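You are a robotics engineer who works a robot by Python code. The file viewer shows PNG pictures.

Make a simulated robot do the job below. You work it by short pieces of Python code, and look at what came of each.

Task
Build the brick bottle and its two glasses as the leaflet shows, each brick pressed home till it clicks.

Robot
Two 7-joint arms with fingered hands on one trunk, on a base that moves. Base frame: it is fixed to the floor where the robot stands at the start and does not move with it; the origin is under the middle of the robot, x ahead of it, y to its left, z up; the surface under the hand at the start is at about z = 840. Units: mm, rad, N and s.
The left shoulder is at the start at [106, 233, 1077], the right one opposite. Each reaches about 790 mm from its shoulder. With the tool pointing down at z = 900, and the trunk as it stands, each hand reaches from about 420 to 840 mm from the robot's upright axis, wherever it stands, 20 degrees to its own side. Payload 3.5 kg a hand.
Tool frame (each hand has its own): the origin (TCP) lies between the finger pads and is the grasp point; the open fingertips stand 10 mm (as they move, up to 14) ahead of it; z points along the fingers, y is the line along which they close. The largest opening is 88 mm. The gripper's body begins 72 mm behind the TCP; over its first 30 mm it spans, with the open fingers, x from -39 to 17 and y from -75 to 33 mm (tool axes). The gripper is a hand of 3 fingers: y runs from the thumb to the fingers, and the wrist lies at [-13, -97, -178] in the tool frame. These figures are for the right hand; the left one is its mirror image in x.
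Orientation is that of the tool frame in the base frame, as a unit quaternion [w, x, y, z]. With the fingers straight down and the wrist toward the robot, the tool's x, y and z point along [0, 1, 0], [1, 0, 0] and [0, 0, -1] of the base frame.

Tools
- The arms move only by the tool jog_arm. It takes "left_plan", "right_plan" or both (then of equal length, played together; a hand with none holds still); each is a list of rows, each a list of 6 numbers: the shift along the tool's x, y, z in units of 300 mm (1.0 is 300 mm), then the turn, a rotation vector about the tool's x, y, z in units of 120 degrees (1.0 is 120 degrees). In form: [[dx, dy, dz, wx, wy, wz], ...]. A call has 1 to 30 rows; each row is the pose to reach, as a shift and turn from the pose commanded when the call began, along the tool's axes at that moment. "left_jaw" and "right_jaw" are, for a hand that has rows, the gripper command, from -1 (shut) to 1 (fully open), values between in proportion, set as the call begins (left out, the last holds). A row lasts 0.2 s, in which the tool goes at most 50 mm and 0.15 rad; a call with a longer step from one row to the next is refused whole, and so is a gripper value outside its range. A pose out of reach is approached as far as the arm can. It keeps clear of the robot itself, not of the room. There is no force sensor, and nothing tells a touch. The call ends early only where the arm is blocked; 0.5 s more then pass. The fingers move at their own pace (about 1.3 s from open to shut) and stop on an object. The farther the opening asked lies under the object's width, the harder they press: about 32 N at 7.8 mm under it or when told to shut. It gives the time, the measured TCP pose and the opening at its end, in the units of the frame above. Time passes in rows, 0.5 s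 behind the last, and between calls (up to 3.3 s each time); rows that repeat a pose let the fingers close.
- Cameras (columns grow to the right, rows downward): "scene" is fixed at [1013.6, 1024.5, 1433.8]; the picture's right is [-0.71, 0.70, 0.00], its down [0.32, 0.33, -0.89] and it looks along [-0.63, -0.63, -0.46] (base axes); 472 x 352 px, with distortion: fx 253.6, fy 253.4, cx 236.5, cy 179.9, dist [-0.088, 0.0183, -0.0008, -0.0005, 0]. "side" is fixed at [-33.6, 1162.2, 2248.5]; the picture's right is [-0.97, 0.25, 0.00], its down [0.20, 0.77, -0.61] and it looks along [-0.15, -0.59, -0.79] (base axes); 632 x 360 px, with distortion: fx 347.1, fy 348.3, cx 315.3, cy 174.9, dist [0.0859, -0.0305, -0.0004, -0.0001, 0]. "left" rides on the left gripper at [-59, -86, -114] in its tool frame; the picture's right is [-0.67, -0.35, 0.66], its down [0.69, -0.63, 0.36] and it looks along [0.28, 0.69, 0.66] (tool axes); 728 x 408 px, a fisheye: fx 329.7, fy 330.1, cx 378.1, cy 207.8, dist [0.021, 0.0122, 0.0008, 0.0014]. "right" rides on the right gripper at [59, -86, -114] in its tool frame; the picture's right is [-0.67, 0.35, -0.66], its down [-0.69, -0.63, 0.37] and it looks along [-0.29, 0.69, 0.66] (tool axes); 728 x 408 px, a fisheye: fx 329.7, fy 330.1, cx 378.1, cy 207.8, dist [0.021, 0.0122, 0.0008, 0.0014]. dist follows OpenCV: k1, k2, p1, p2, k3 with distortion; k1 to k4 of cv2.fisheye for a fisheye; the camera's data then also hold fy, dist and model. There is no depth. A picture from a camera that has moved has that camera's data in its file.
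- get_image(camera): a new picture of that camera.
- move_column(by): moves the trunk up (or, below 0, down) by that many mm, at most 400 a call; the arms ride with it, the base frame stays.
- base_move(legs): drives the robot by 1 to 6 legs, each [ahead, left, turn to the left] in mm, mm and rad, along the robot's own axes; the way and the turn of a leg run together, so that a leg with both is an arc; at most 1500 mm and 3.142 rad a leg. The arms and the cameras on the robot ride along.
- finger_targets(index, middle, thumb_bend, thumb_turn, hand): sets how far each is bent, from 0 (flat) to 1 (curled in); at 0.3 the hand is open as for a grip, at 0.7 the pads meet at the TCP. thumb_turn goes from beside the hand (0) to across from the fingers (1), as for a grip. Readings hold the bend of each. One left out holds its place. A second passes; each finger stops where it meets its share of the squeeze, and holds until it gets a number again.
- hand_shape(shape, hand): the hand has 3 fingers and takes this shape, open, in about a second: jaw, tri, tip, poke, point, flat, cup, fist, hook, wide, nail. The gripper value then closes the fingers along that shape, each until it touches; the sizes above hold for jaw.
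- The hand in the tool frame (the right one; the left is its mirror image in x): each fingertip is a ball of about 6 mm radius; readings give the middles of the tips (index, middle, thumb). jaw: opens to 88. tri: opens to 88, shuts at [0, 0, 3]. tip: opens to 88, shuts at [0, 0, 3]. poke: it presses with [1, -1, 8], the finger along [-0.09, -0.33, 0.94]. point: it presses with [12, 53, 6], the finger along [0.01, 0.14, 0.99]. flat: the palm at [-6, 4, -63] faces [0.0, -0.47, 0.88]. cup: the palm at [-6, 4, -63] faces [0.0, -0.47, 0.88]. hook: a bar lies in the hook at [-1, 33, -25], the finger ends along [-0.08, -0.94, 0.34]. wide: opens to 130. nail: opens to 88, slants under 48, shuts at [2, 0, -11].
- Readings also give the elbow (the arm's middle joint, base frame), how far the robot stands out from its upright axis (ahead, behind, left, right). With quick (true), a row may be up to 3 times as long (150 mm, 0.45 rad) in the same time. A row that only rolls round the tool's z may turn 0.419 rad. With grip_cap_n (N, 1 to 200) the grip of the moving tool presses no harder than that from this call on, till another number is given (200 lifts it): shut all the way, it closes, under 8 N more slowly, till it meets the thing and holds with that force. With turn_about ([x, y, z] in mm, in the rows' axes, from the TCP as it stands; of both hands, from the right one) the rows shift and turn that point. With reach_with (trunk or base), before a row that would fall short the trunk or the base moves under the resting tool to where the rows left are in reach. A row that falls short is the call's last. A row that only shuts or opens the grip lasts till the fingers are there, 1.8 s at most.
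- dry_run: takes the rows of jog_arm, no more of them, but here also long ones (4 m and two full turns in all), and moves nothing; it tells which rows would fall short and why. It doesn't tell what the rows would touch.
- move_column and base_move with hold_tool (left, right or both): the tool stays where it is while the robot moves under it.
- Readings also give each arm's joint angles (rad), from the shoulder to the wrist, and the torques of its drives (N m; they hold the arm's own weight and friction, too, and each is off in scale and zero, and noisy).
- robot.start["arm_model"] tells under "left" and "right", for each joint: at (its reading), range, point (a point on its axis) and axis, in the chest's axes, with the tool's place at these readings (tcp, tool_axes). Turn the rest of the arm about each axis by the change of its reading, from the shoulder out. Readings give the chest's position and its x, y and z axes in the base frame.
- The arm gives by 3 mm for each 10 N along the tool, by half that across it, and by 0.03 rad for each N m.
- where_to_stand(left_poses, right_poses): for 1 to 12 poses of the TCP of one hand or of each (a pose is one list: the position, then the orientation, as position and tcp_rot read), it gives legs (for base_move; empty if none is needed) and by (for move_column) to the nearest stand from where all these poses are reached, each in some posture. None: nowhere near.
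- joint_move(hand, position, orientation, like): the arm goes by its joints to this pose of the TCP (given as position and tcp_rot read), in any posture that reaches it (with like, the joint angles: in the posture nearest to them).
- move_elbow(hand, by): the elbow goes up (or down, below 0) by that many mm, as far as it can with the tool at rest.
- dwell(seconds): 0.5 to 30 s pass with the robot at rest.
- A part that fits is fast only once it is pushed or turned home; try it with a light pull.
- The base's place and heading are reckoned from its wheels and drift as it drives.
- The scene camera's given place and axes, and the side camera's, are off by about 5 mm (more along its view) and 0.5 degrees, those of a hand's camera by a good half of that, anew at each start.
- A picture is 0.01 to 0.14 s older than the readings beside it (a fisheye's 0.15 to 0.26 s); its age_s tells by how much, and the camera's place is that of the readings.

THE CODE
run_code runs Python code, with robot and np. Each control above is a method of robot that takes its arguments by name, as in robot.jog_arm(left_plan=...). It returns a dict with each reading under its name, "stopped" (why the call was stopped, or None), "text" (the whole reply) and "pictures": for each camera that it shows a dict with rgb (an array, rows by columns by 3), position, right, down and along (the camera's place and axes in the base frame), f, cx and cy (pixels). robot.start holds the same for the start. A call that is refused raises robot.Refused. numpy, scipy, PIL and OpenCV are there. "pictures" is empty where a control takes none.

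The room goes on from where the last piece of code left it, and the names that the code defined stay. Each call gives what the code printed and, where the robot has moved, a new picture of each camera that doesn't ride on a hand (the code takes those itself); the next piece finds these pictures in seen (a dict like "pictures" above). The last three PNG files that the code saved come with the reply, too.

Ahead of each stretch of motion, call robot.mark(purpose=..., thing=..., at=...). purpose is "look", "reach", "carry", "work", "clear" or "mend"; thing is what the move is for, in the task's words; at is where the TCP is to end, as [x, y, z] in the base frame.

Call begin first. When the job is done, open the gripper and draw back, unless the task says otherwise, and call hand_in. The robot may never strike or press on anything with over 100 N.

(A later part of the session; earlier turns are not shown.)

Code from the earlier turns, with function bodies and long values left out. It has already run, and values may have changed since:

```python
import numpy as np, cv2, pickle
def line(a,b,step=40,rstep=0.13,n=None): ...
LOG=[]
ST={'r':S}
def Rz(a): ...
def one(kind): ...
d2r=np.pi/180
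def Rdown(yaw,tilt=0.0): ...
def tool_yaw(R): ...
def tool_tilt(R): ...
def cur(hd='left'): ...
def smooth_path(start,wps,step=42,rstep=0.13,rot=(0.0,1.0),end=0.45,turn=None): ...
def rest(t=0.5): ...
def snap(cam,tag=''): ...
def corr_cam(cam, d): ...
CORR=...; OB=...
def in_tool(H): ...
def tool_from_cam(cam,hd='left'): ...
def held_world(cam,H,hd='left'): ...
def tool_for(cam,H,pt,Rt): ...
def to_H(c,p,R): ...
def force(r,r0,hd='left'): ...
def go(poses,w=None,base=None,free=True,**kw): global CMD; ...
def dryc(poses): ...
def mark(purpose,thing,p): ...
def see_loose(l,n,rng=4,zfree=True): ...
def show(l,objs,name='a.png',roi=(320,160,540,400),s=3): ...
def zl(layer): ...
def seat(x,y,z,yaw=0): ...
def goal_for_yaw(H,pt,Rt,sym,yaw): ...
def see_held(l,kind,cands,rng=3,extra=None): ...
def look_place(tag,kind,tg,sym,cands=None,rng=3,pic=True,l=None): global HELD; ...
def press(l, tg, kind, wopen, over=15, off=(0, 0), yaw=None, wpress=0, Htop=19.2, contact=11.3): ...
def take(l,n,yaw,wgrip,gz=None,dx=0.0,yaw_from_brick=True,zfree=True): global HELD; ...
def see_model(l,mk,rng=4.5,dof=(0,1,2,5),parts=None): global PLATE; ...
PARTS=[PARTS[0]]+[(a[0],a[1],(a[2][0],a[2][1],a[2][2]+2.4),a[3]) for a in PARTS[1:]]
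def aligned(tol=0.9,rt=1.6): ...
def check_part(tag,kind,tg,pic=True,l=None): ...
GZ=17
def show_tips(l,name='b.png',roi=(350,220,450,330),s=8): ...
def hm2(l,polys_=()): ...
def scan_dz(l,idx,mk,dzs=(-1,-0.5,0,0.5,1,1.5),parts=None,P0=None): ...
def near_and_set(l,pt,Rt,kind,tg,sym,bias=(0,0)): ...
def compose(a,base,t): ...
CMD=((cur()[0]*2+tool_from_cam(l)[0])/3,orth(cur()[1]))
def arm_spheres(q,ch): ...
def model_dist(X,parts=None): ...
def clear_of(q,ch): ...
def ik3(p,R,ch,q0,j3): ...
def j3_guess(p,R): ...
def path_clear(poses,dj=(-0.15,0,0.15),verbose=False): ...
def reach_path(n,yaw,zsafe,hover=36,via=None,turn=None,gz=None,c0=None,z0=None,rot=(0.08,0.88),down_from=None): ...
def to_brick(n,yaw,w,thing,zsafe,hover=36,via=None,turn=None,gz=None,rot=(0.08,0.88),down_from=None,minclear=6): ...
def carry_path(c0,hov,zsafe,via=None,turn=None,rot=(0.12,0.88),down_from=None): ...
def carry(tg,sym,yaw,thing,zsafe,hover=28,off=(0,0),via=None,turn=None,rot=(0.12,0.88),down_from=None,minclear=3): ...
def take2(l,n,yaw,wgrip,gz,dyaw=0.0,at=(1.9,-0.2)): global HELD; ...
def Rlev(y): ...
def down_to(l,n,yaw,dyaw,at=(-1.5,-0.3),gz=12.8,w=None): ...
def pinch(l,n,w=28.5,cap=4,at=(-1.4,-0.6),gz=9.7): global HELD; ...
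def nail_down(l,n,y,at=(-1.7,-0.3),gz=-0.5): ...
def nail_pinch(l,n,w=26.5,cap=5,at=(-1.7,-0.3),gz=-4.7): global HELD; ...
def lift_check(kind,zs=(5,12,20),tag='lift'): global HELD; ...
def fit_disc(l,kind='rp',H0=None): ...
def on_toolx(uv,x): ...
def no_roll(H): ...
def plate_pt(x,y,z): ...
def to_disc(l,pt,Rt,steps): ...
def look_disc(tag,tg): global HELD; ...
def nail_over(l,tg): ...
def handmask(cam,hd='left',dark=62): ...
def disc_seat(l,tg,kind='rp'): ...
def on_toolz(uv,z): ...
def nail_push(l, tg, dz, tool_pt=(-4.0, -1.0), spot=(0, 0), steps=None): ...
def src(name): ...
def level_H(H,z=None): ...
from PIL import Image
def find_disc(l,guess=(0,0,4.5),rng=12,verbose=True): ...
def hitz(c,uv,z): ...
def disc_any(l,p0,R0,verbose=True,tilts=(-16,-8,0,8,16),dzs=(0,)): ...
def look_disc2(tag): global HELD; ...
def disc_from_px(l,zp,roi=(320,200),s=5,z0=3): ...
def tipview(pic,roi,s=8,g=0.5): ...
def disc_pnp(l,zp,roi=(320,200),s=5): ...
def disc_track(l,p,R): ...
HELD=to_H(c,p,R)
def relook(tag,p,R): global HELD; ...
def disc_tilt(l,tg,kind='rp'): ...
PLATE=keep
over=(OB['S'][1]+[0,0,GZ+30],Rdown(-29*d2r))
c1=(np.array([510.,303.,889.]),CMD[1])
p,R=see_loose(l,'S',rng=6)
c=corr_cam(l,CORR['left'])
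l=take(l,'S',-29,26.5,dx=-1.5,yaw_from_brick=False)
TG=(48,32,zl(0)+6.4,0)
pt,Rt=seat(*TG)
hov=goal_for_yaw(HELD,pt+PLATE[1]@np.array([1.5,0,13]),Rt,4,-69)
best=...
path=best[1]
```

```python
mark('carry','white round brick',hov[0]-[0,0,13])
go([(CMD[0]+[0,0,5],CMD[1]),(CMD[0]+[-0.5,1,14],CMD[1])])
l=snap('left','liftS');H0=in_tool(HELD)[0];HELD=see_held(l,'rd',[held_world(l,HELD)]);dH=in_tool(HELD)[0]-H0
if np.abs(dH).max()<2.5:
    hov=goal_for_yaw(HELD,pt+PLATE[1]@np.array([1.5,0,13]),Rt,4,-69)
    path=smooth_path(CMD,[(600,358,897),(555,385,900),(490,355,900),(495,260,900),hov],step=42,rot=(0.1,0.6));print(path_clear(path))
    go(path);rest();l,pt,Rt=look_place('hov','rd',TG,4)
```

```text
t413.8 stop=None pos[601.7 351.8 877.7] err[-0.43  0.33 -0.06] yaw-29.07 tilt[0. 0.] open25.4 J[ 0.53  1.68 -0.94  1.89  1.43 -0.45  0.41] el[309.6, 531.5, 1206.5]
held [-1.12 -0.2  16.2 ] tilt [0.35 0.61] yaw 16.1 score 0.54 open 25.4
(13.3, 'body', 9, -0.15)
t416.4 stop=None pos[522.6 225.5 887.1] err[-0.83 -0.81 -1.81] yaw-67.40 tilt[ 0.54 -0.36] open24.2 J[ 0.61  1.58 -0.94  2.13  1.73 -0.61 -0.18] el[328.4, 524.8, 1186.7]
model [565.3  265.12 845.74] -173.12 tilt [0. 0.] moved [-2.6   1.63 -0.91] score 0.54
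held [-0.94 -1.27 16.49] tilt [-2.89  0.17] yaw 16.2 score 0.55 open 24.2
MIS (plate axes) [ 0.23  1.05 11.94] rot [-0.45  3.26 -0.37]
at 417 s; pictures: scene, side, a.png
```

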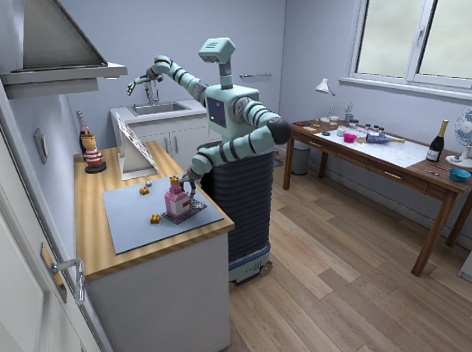

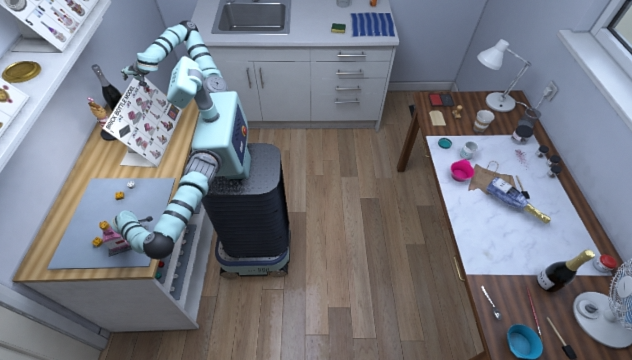

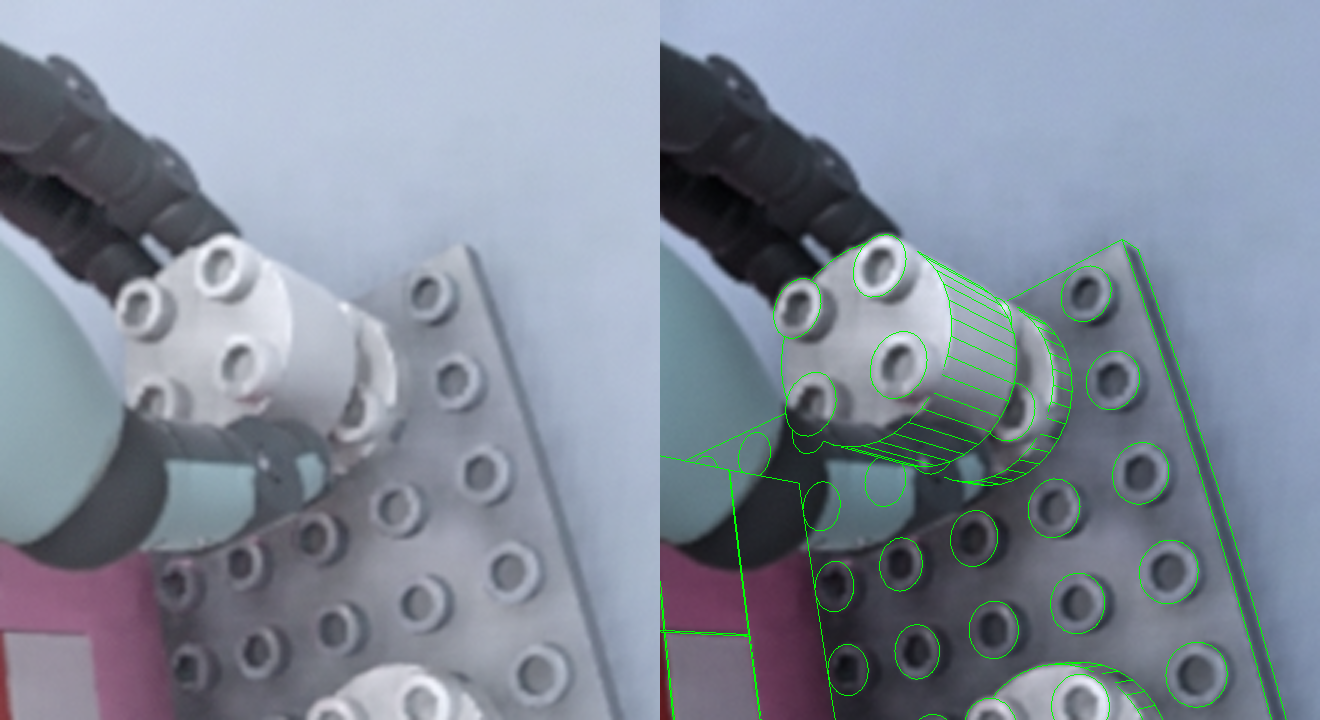

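```python
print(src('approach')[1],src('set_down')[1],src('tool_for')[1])
def near_upright(l,pt,Rt,kind,tg,steps,tag):
    base=tool_from_cam(l);H=no_roll(HELD);goals=[tool_for(l,H,pt+PLATE[1]@np.array(s,float),Rt) for s in steps]
    path=[];a=base
    for g in goals: path+=line(a,g,step=20,rstep=0.09);a=g
    print(path_clear(path[-1:]));r0=ST['r'];r=go(path,base=base,free=False);r=rest();print('F',force(r,r0))
    return look_place(tag,kind,tg,4,cands=(3,3.8) if steps[-1][2]<4 else None)
l,pt,Rt=near_upright(l,pt,Rt,'rd',TG,[(0.1,0.5,9.5),(0,0.1,6.8)],'near')
```

```text
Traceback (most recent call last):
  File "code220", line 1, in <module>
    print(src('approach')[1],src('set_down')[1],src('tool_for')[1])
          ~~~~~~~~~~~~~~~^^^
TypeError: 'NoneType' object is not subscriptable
at 417 s; pictures: none, as the robot has not moved
```

```python
def near_upright(l,pt,Rt,kind,tg,steps,tag):
    base=tool_from_cam(l);H=no_roll(HELD);goals=[tool_for(l,H,pt+PLATE[1]@np.array(s,float),Rt) for s in steps]
    path=[];a=base
    for g in goals: path+=line(a,g,step=20,rstep=0.09);a=g
    print(path_clear(path[-1:]));r0=ST['r'];r=go(path,base=base,free=False);r=rest();print('F',force(r,r0))
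    return look_place(tag,kind,tg,4,cands=(3,3.8) if steps[-1][2]<4 else None)
l,pt,Rt=near_upright(l,pt,Rt,'rd',TG,[(0.1,0.5,9.5),(0,0.1,6.8)],'near')
```

```text
(8.4, 'body', 0, -0.15)
t417.5 stop=None pos[523.7 227.6 882.5] err[0.87 0.84 0.41] yaw-66.93 tilt[ 0.14 -0.09] open24.2 J[ 0.61  1.57 -0.94  2.12  1.72 -0.61 -0.17] el[329.5, 523.2, 1180.5]
F [0.12 0.21 0.36]
model [567.17 264.41 846.9 ] -173.16 tilt [0. 0.] moved [ 1.87 -0.71  1.16] score 0.51
held [-0.31 -0.76 17.1 ] tilt [-3.73  0.09] yaw 15.9 score 0.57 open 24.2
MIS (plate axes) [-1.74 -0.18  6.85] rot [-1.03  3.69  0.55]
at 418 s; pictures: scene, side, a.png
```

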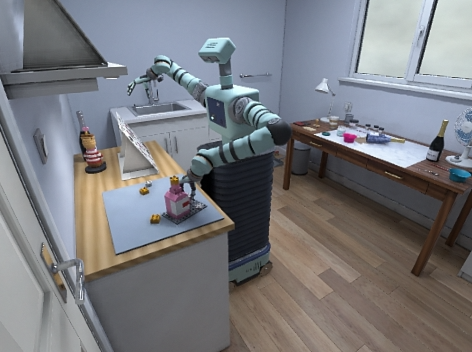

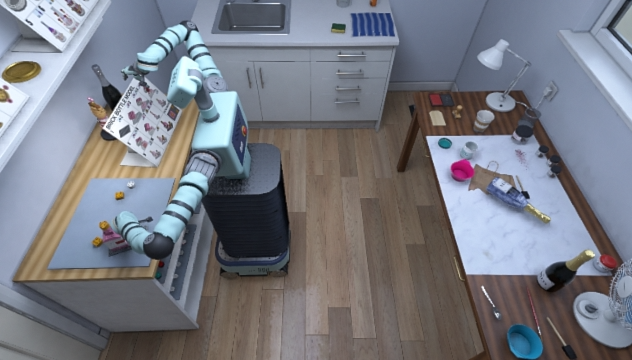

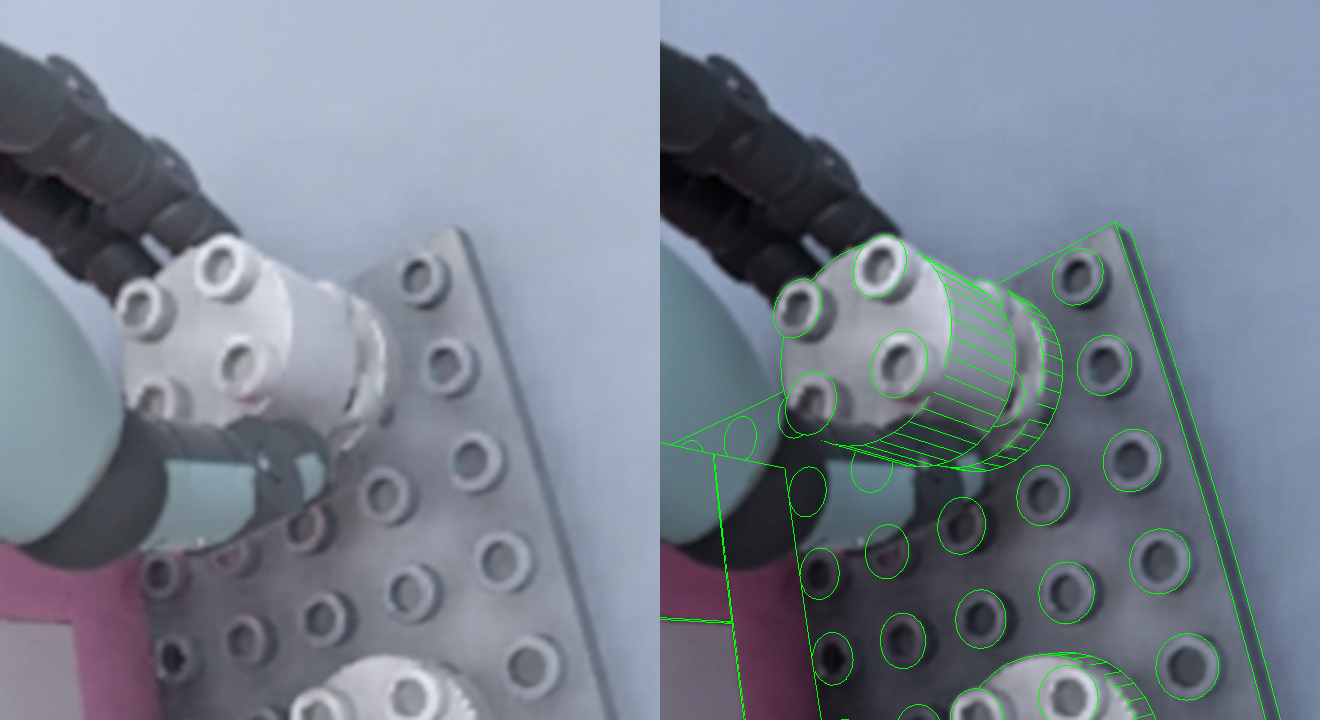

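```python
l,pt,Rt=near_upright(l,pt,Rt,'rd',TG,[(-0.5,0,6.2),(-0.5,0,4.4),(-0.5,0,3.0),(-0.5,0,1.9)],'set');print(aligned(rt=2.5))
```

```text
(6.9, 'body', 0, -0.15)
t419.1 stop=None pos[522.8 226.1 879.2] err[-1.59 -0.33  0.25] yaw-67.52 tilt[ 0.13 -0.09] open24.2 J[ 0.6   1.57 -0.95  2.11  1.71 -0.61 -0.18] el[331.8, 523.7, 1182.9]
F [ 0.9  -0.8   0.89]
model [566.14 263.4  847.51] -173.14 tilt [0. 0.] moved [-1.03 -1.01  0.62] score 0.5
held [-0.98 -1.29 15.12] tilt [-2.4  -0.52] yaw 16.0 score 0.55 open 24.2
MIS (plate axes) [ 0.91 -0.32  4.61] rot [-0.06  2.52 -0.14]
False
at 420 s; pictures: scene, side, a.png
```

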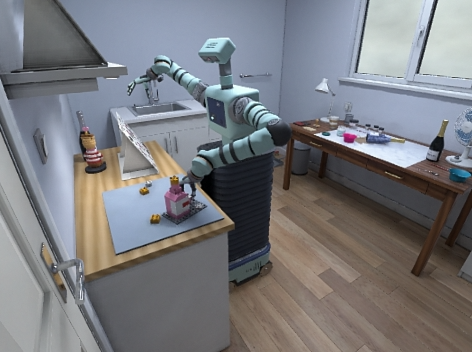

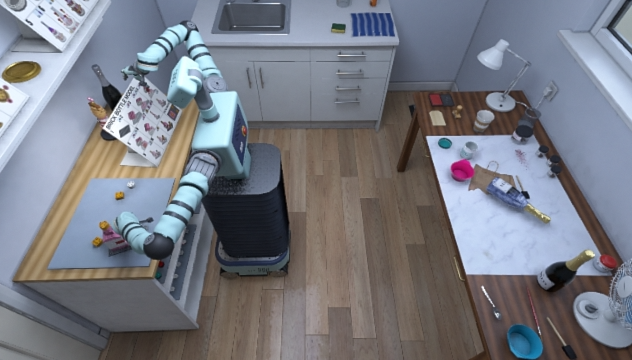

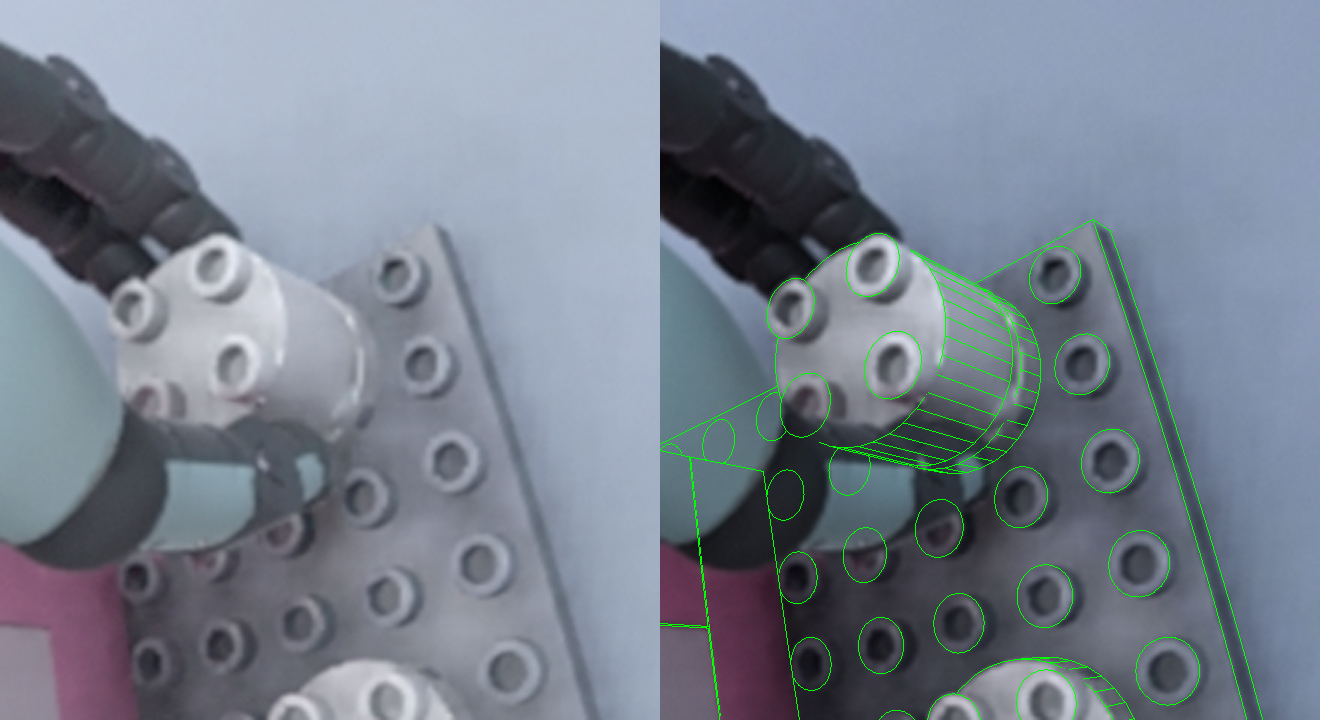

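```python
d=PLATE[1]@np.array([-1.3,0.1,0])
go([(CMD[0]+d+[0,0,0.5],CMD[1]),(CMD[0]+d+[0,0,-1.2],CMD[1])],free=False);rest()
l,pt,Rt=look_place('set2','rd',TG,4,cands=(3,3.8));print(aligned(rt=2.5))
```

```text
t420.1 stop=None pos[522.8 227.  879.5] err[-0.75  0.32  2.43] yaw-67.52 tilt[ 0.13 -0.09] open24.2 J[ 0.61  1.56 -0.95  2.11  1.72 -0.61 -0.18] el[329.4, 522.9, 1180.2]
model [565.01 263.76 846.66] -173.01 tilt [0. 0.] moved [-1.13  0.36 -0.85] score 0.5
held [-1.03 -1.27 15.59] tilt [-2.12 -0.28] yaw 16.0 score 0.55 open 24.2
MIS (plate axes) [ 0.18 -0.06  3.86] rot [-0.16  2.18 -0.27]
True
at 421 s; pictures: scene, side, a.png
```

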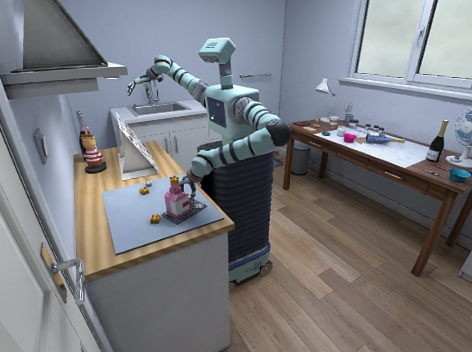

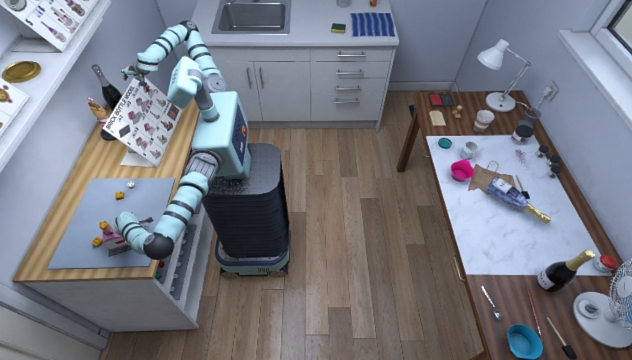

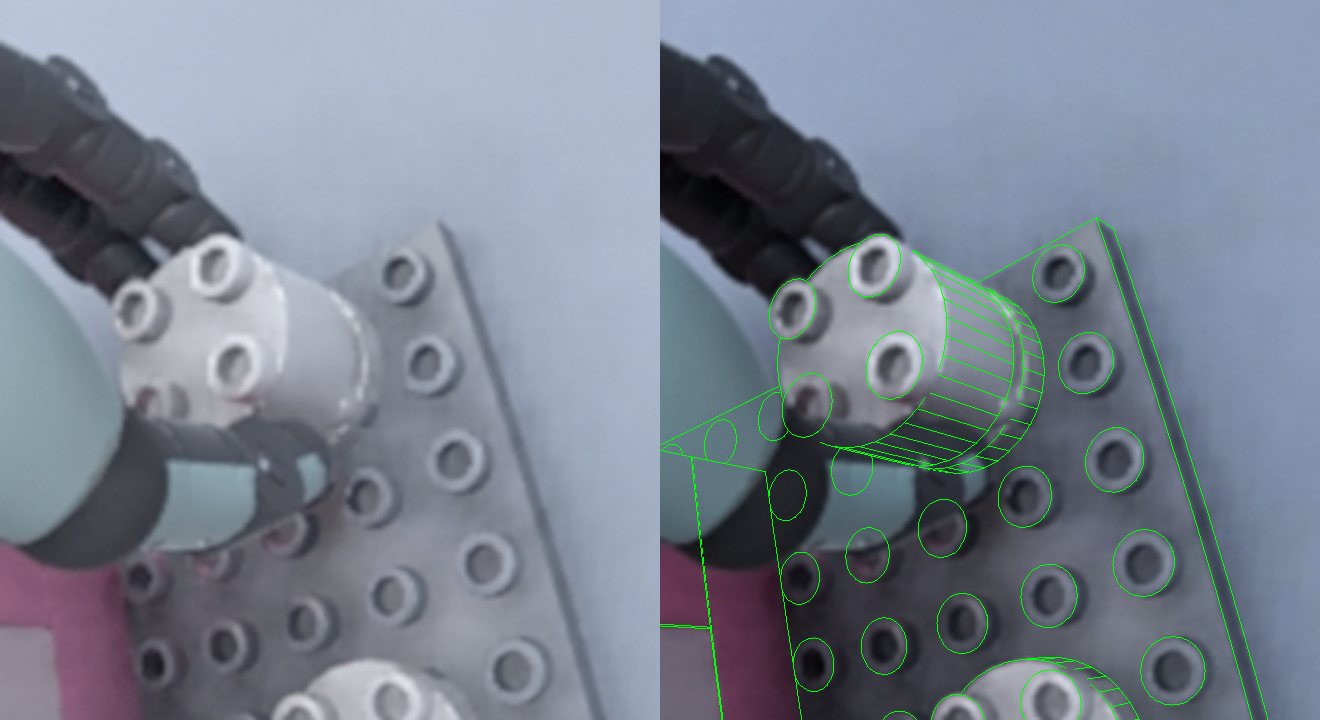

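```python
print(ST.get('sag'))
mark('work','white round brick',CMD[0]+[0,0,10])
press(l,TG,'rd',42,over=16,wpress=0,yaw=-81);rest()
l=check_part('pressed','rd',TG)
```

```text
-0.5
t421.8 stop=None pos[521.3 225.3 898.4] err[ 1.4   0.17 -1.81] yaw-81.28 tilt[-0.32 -0.37] open40.0 J[ 0.64  1.54 -0.92  2.04  2.09 -0.78 -0.59] el[334.1, 518.2, 1184.6]
t425.3 stop=None pos[519.5 226.  888.6] err[-0.4   0.87 11.39] yaw-80.83 tilt[ 0.7  -0.17] open0.0 J[ 0.63  1.52 -0.93  2.02  2.04 -0.76 -0.59] el[335.8, 519.5, 1179.1]
F [-1.91  5.65 34.75] tips [[-4.1, -4.6, 0.5], [9.7, -0.7, -1.1], [2.2, 4.9, 0.2]]
model [566.27 264.82 846.53] -172.84 tilt [0. 0.] moved [ 1.26  1.06 -0.13] score 0.5
SEAT z -0.1 with tilt -2.33 [-2.32 -2.65] scores [0.9, 0.89, 0.96, 1.01, 1.01, 1.0]
at 426 s; pictures: scene, side, a.png
```

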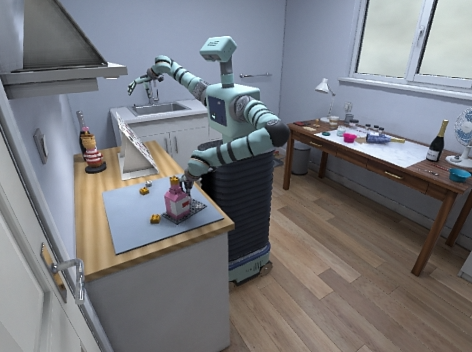

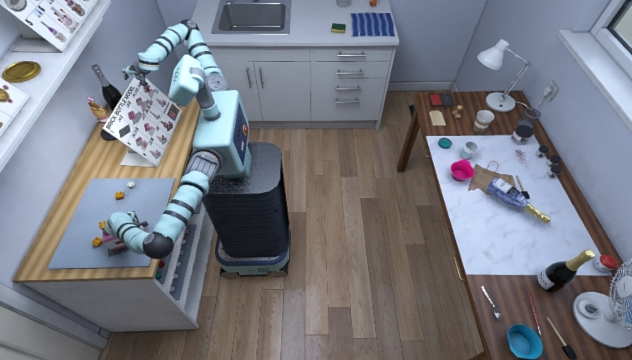

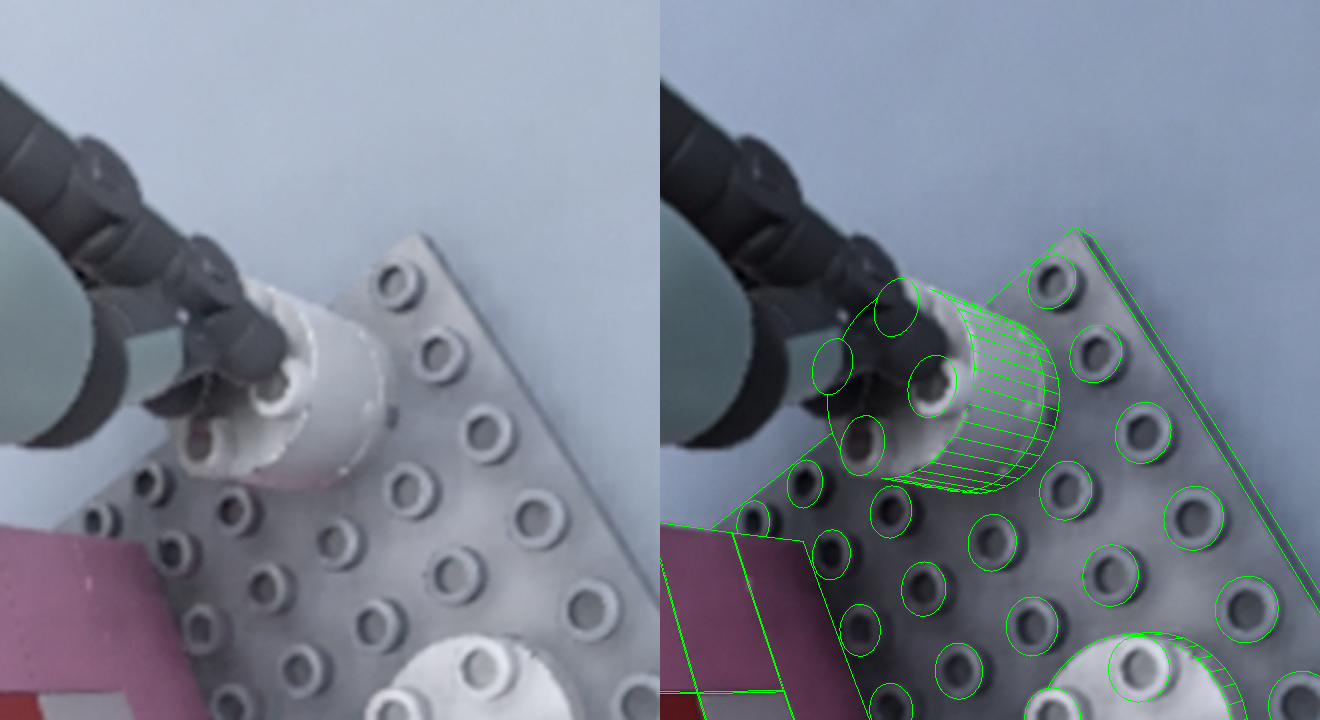

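```python
PARTS.append(('whiter1','rd',TG[:3],0.0))
show(l,[(PARTS,*PLATE)],'a.png',roi=(360,240,460,335),s=7)
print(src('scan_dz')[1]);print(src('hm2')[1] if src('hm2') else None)
for y in (-110,-99,-90,-80): print(y,path_clear([(OB['R'][1]+[0,0,GZ],Rdown(y*d2r))]))
for via in (None,[(520,150,915)],[(505,170,915),(540,40,910)]):
    lift,path,over=reach_path('R',-99,905,hover=32,via=via,rot=(0.4,0.9));print(len(path),path_clear(path),dryc(lift+path))
```

```text
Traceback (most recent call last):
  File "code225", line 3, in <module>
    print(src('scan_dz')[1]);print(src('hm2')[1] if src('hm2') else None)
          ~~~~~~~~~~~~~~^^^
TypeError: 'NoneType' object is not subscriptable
at 426 s; pictures: a.png
```

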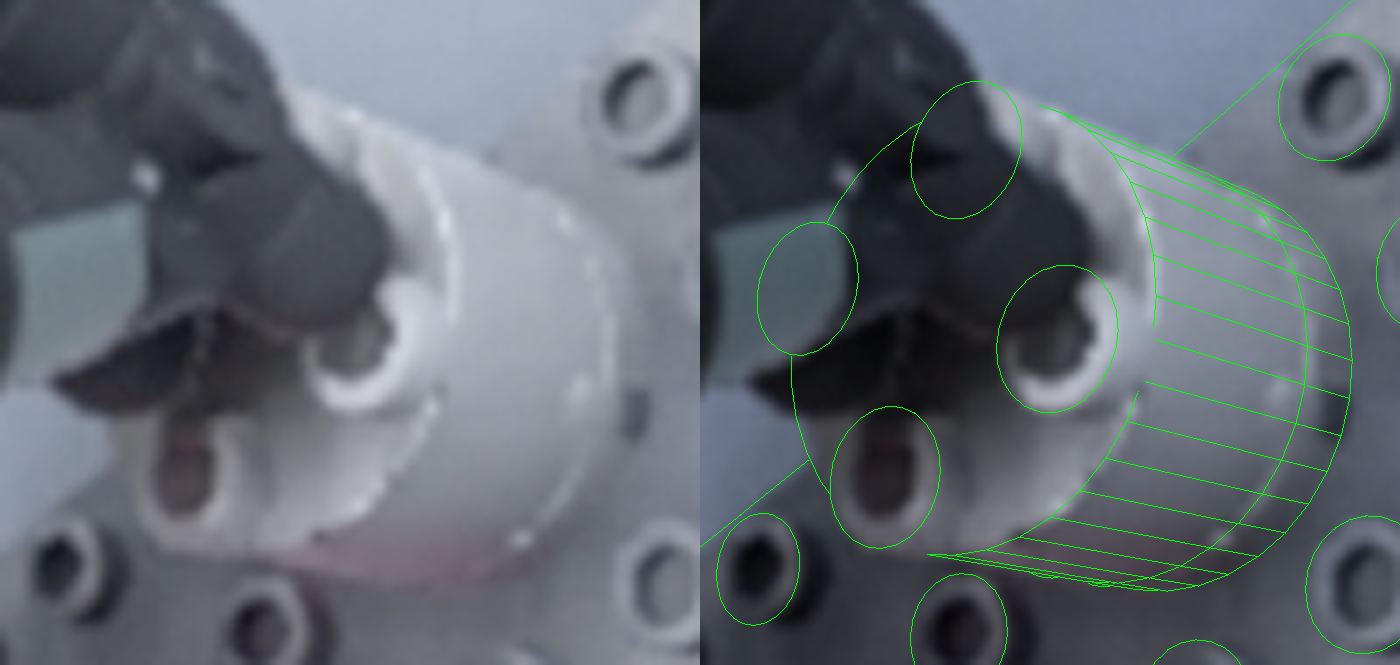

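```python
OB['R']=(OB['R'][0],np.array([570.,-31.5,847.3]),Rz(-10.5*d2r))
for y in (-110,-99,-90,-80): print(y,path_clear([(OB['R'][1]+[0,0,GZ],Rdown(y*d2r))]))
for via in (None,[(520,150,915)],[(510,140,915),(540,40,910)]):
    lift,path,over=reach_path('R',-99,903,hover=32,via=via,rot=(0.5,0.9));print(len(path),path_clear(path),dryc(lift+path))
```

```text
-110 (49.8, 'forearm', 0, -0.15)
-99 (51.5, 'forearm', 0, -0.15)
-90 (55.0, 'forearm', 0, -0.15)
-80 (62.0, 'forearm', 0, -0.15)
8 (14.5, 'wrist', 1, -0.15) every row is in reach
8 (20.7, 'wrist', 0, -0.15) every row is in reach
8 (22.1, 'wrist', 0, -0.15) every row is in reach
at 426 s; pictures: scene, side
```

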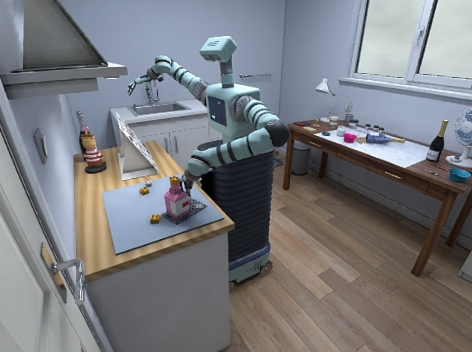

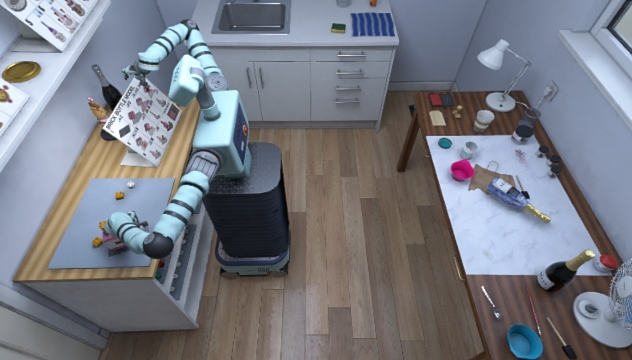

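```python
for k in ('BL','TL','TR','LP','STAND','FIG','OBS'):
    v_=globals()[k];print(k,type(v_),np.shape(v_) if not isinstance(v_,dict) else list(v_)); 
    if np.size(v_)<40: print(v_)
pic=[p_ for cn,p_ in LOG if p_['tag']=='hovU'][-1];c=corr_cam(pic,CORR['left'])
Image.fromarray(pic['rgb'][0:140,230:400]).resize((1190,980),Image.LANCZOS).save('a.png')
```

```text
BL <class 'numpy.ndarray'> (3,)
[ 456.46 -133.22  846.59]
TL <class 'numpy.ndarray'> (3,)
[ 597.78 -182.78 1102.16]
TR <class 'numpy.ndarray'> (3,)
[ 469.5 -559.8 1121.3]
LP <class 'numpy.ndarray'> (1333, 3)
STAND <class 'numpy.ndarray'> (45, 3)
FIG <class 'numpy.ndarray'> (120, 3)
OBS <class 'numpy.ndarray'> (1498, 3)
at 426 s; pictures: a.png
```

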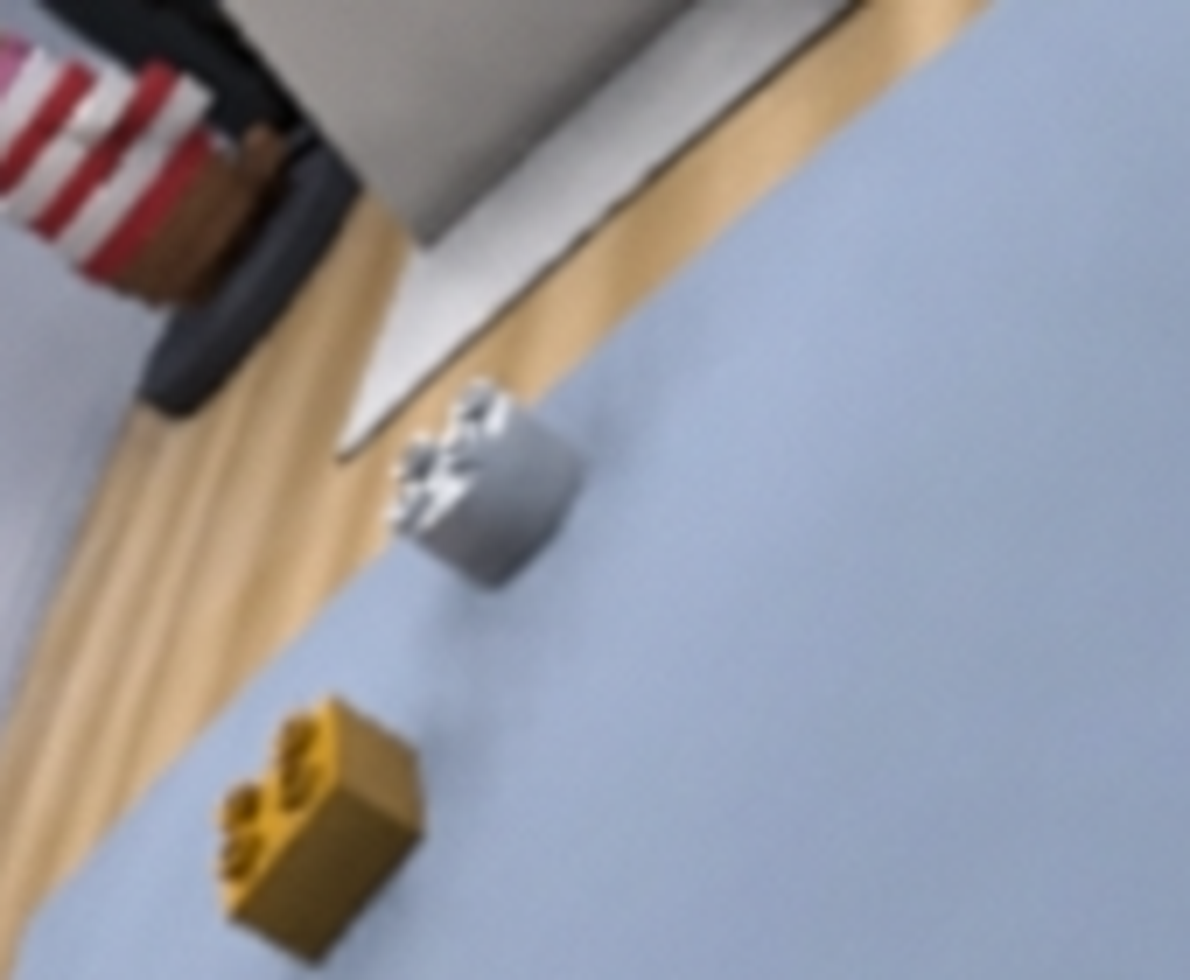

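```python
l=to_brick('R',-100,46,'white round brick',903,hover=32,via=[(520,150,915)],rot=(0.5,0.9))
p,R=see_loose(l,'R',rng=6);c=corr_cam(l,CORR['left']);print(in_tool(to_H(c,p,R)));OB['R']=(OB['R'][0],p,R)
show(l,[(OB['R'][0],p,R)],'a.png',roi=(300,150,520,400),s=3)
```

```text
8 every row is in reach clear (20.7, 'wrist', 0, -0.15)
t429.5 stop=None pos[571.3 -31.2 896.8] err[1.3 0.3 0.5] yaw-99.87 tilt[-0.24 -0.09] open45.7 J[ 1.14  0.73 -1.09  1.52  1.95 -1.15 -0.36] el[470.7, 317.4, 1100.4]
R seen at [568.11 -34.66 847.4 ] -10.3 diff [-1.89 -3.16  0.1 ] score 0.41
(array([-1.73,  2.31, 49.74]), array([-0.17,  0.25]), 0.6185485044583756)
at 430 s; pictures: scene, side, a.png
```

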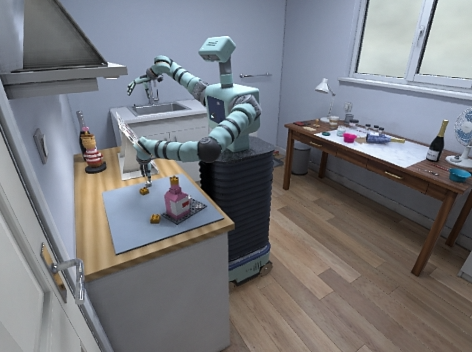

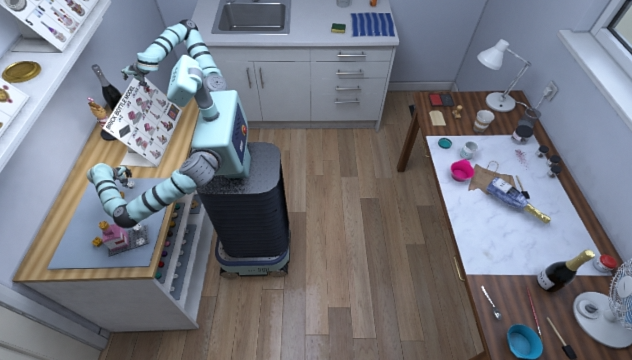

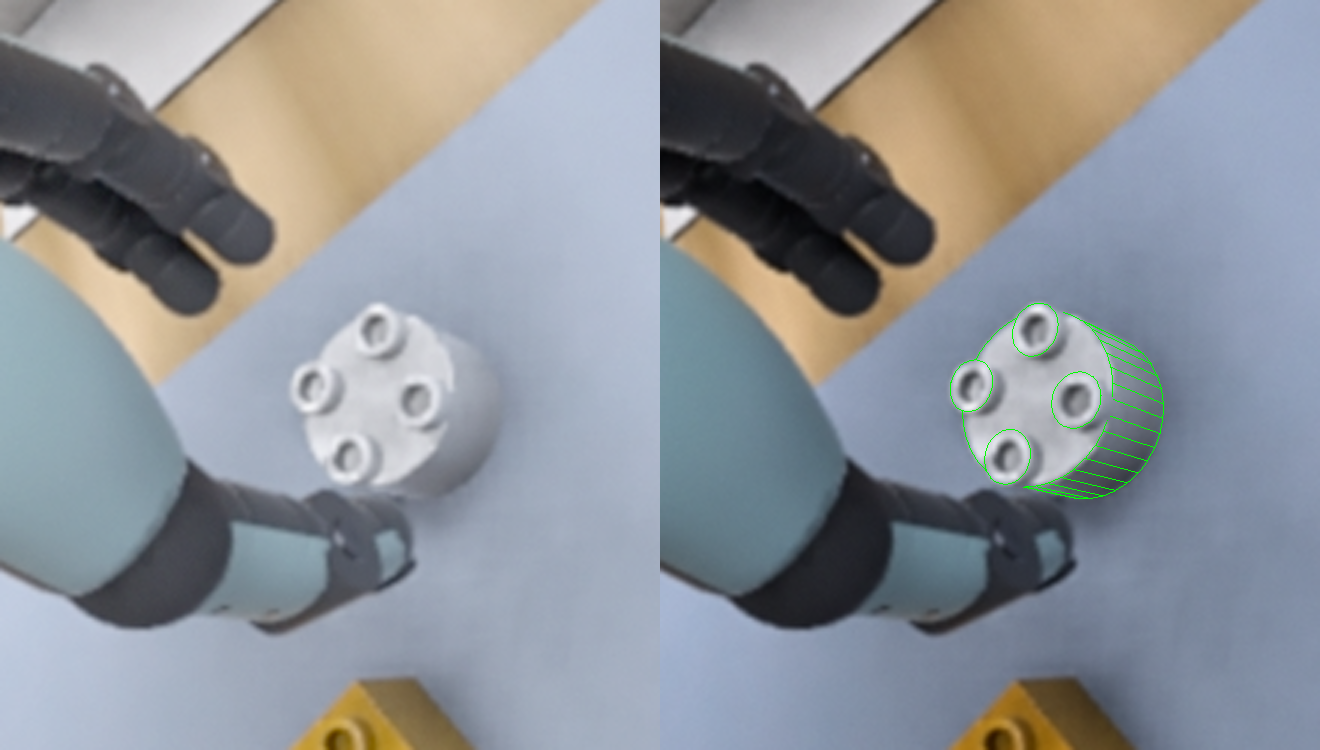

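```python
l=take(l,'R',-100,26.0,dx=-1.3);print(ST['r']['left_fingertips'])
show(l,[(one('rd'),*held_world(l,HELD))],'b.png',roi=(330,200,480,350),s=4)
TG=(48,-32,zl(0)+6.4,0)
pt,Rt=seat(*TG);hov=goal_for_yaw(no_roll(HELD),pt+PLATE[1]@np.array([1.0,0,13]),Rt,4,-83);print(hov[0],tool_yaw(hov[1]),tool_tilt(hov[1]))
for via in ([(565,-25,905),(520,120,915),(505,230,915),(510,280,905)],[(565,-25,905),(500,130,910),(485,240,908)]):
    path=smooth_path(CMD,via+[hov],step=42,rot=(0.1,0.5));print(len(path),path_clear(path),dryc(path));print([np.round(a[0]).tolist() for a in path])
```

```text
R seen at [568.07 -34.58 847.52] -10.3 diff [-0.04  0.08  0.13] score 0.41
t430.9 stop=None pos[568.  -35.3 862. ] err[ 0.07  0.06 -2.52] yaw-100.44 tilt[0.02 0.23] open45.7 J[ 1.09  0.68 -1.1   1.47  1.89 -1.11 -0.41] el[463.2, 311.3, 1081.3]
t 432.2 open 26.9 tips [[-3.9, 18.2, 2.6], [8.8, 17.7, 2.5], [0.4, -20.1, 2.4]] bend [0.6, 0.59, 0.57, 1.0] pos [568.2, -35.2, 862.2] None
held [ 0.59 -1.34 14.72] tilt [-0.23  1.19] yaw -0.7 score 0.53 open 25.4
[[-4.4, 18.3, 4.0], [8.8, 17.7, 2.5], [-0.8, -20.9, 3.2]]
[513.19 289.36 887.33] -83.50768345462197 [ 0.13 -1.19]
10 (14.3, 'body', 9, -0.15) every row is in reach
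[[565.0, -26.0, 890.0], [555.0, 8.0, 905.0], [543.0, 46.0, 910.0], [532.0, 84.0, 912.0], [522.0, 123.0, 914.0], [514.0, 162.0, 915.0], [509.0, 202.0, 915.0], [507.0, 241.0, 912.0], [510.0, 279.0, 902.0], [513.0, 289.0, 887.0]]
10 (14.3, 'body', 9, -0.15) every row is in reach
[[565.0, -26.0, 890.0], [551.0, 8.0, 904.0], [536.0, 45.0, 907.0], [521.0, 82.0, 908.0], [507.0, 120.0, 909.0], [497.0, 159.0, 909.0], [491.0, 199.0, 909.0], [491.0, 239.0, 905.0], [505.0, 275.0, 894.0], [513.0, 289.0, 887.0]]
at 433 s; pictures: scene, side, b.png
```

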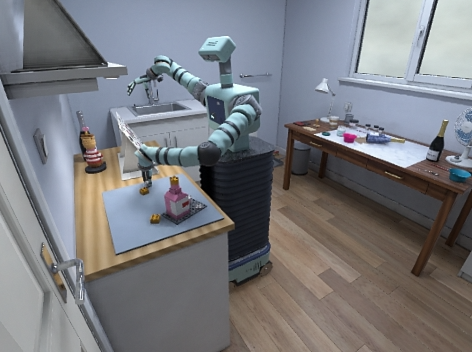

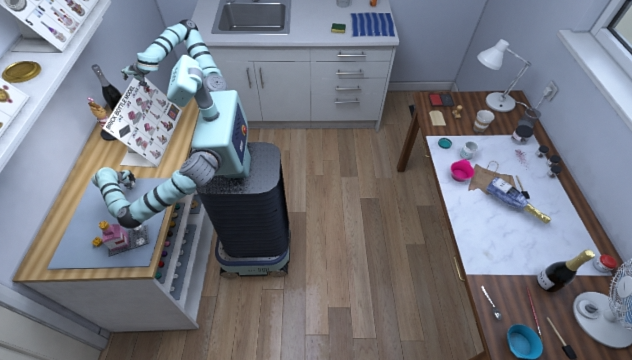

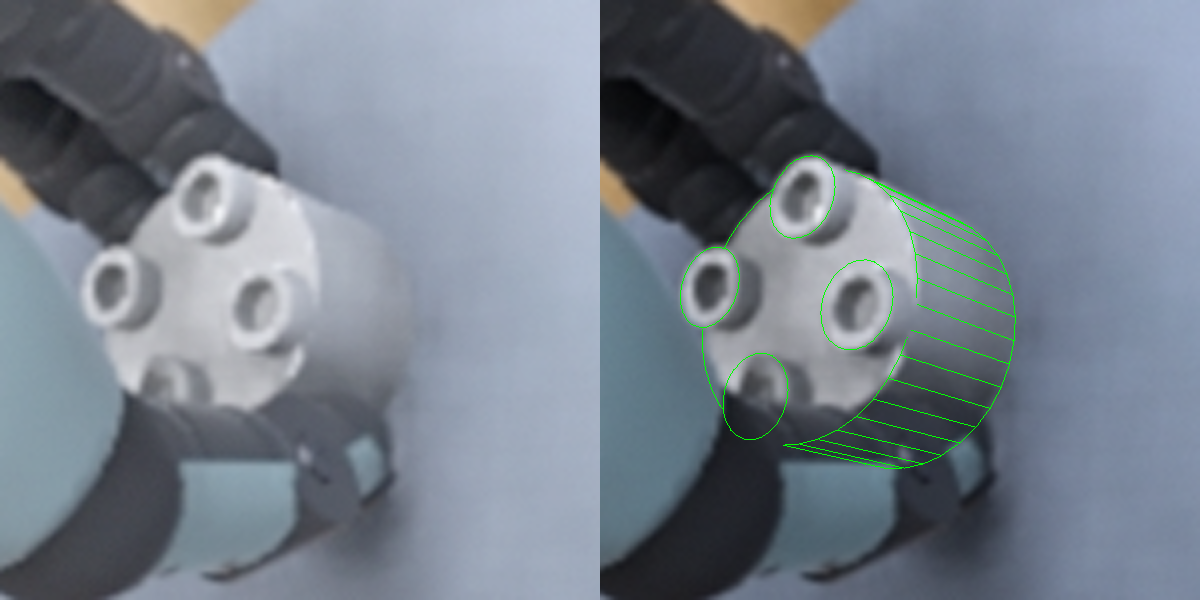

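```python
path=smooth_path(CMD,[(567,-32,905),(520,120,915),(505,230,915),(510,282,907),hov],step=42,rot=(0.1,0.5))
print(path_clear(path),dryc(path))
mark('carry','white round brick',hov[0]-[0,0,13]);go(path);rest()
l,pt,Rt=look_place('hov','rd',TG,4)
```

```text
(14.3, 'body', 9, -0.15) every row is in reach
t436.0 stop=None pos[515.5 289.9 886.7] err[ 2.31  0.54 -0.63] yaw-83.58 tilt[ 0.19 -1.25] open24.7 J[ 0.43  1.65 -0.81  1.95  2.4  -0.8  -1.02] el[307.0, 534.8, 1200.7]
model [566.02 264.39 847.19] -173.05 tilt [0. 0.] moved [-0.24 -0.43  0.66] score 0.58
held [ 0.89 -1.33 16.1 ] tilt [-0.46  0.82] yaw -0.5 score 0.54 open 24.7
MIS (plate axes) [-0.32 -0.08 11.11] rot [0.53 0.55 0.08]
at 436 s; pictures: scene, side, a.png
```

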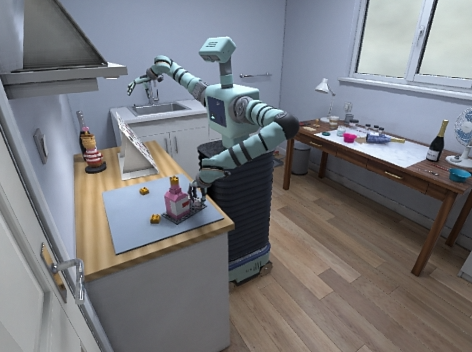

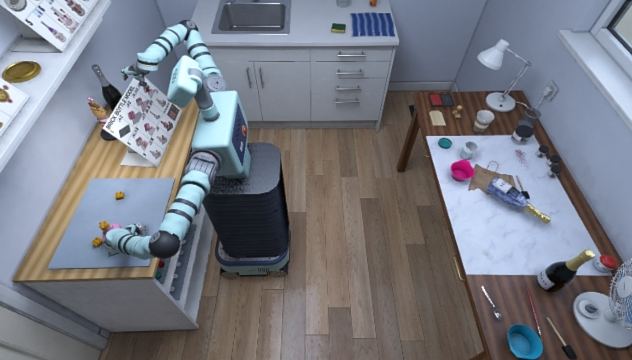

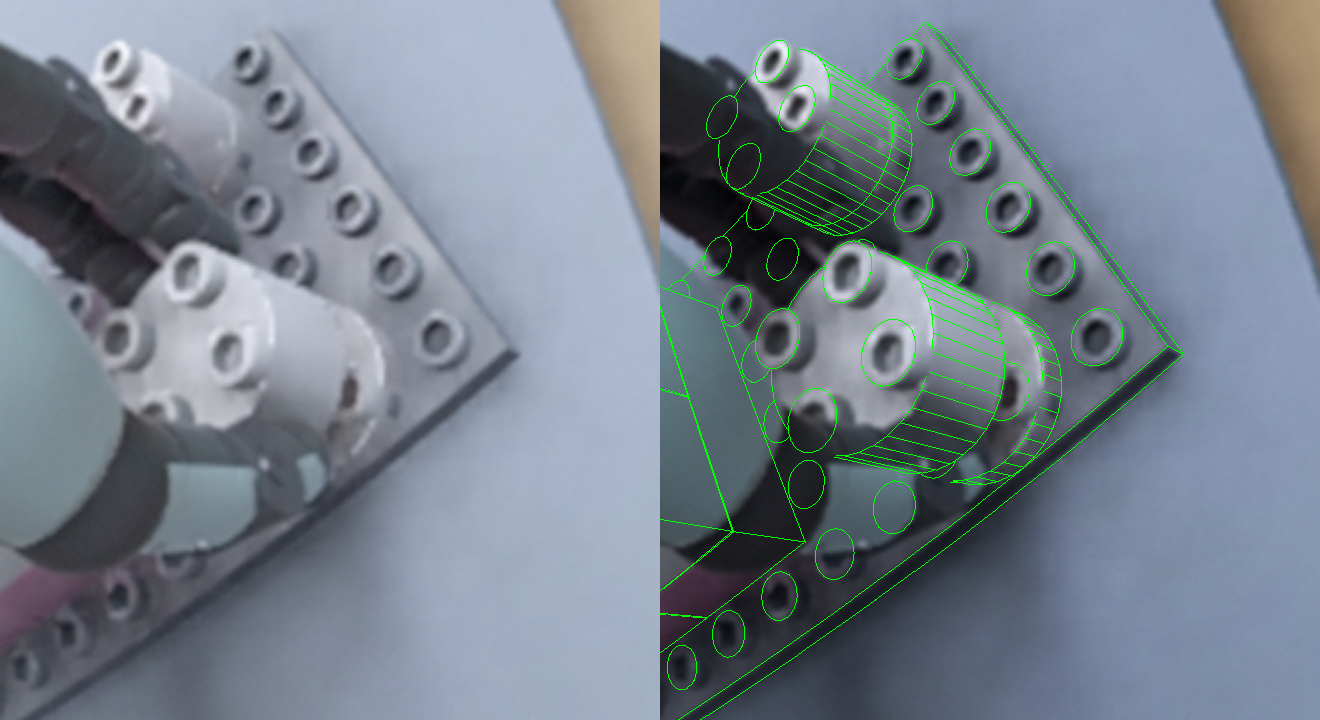

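```python
l,pt,Rt=near_upright(l,pt,Rt,'rd',TG,[(0,0,8.5),(0,0,6.5)],'near')
m=ST['mis'][0]
if np.abs(m[:2]).max()<3 and ST['mscore']<0.85:
    l,pt,Rt=near_upright(l,pt,Rt,'rd',TG,[(0,0,min(m[2],6.5)-0.6),(0,0,4.4),(0,0,3.0),(0,0,1.9)],'set');print(aligned(rt=2.5))
```

```text
(11.3, 'body', 0, -0.15)
t437.4 stop=None pos[512.7 289.2 882.6] err[-1.04  0.05 -0.25] yaw-83.58 tilt[ 0.15 -0.57] open26.2 J[ 0.44  1.65 -0.82  1.95  2.37 -0.8  -0.99] el[305.6, 534.2, 1199.3]
F [-0.14  0.16  0.38]
model [566.72 264.38 846.47] -173.12 tilt [0. 0.] moved [ 0.7  -0.01 -0.72] score 0.58
held [ 0.41 -2.44 14.59] tilt [-0.18  0.94] yaw 0.1 score 0.56 open 24.7
MIS (plate axes) [ 1.1  -1.25  9.03] rot [-0.29  0.35 -0.45]
(8.8, 'body', 0, -0.15)
t438.9 stop=None pos[513.7 287.6 876.4] err[-1.39 -0.56  0.35] yaw-83.00 tilt[-0.28 -1.05] open24.7 J[ 0.44  1.63 -0.82  1.94  2.36 -0.79 -0.99] el[307.2, 533.3, 1195.0]
F [ 0.15 -0.26  1.34]
model [565.79 262.5  846.12] -172.63 tilt [0. 0.] moved [-0.94 -1.87 -0.35] score 0.6
held [ 0.91 -2.3  13.51] tilt [0.04 2.43] yaw -0.1 score 0.56 open 24.7
MIS (plate axes) [ 0.33 -0.91  4.35] rot [-1.58 -0.47 -0.21]
False
at 439 s; pictures: scene, side, a.png
```

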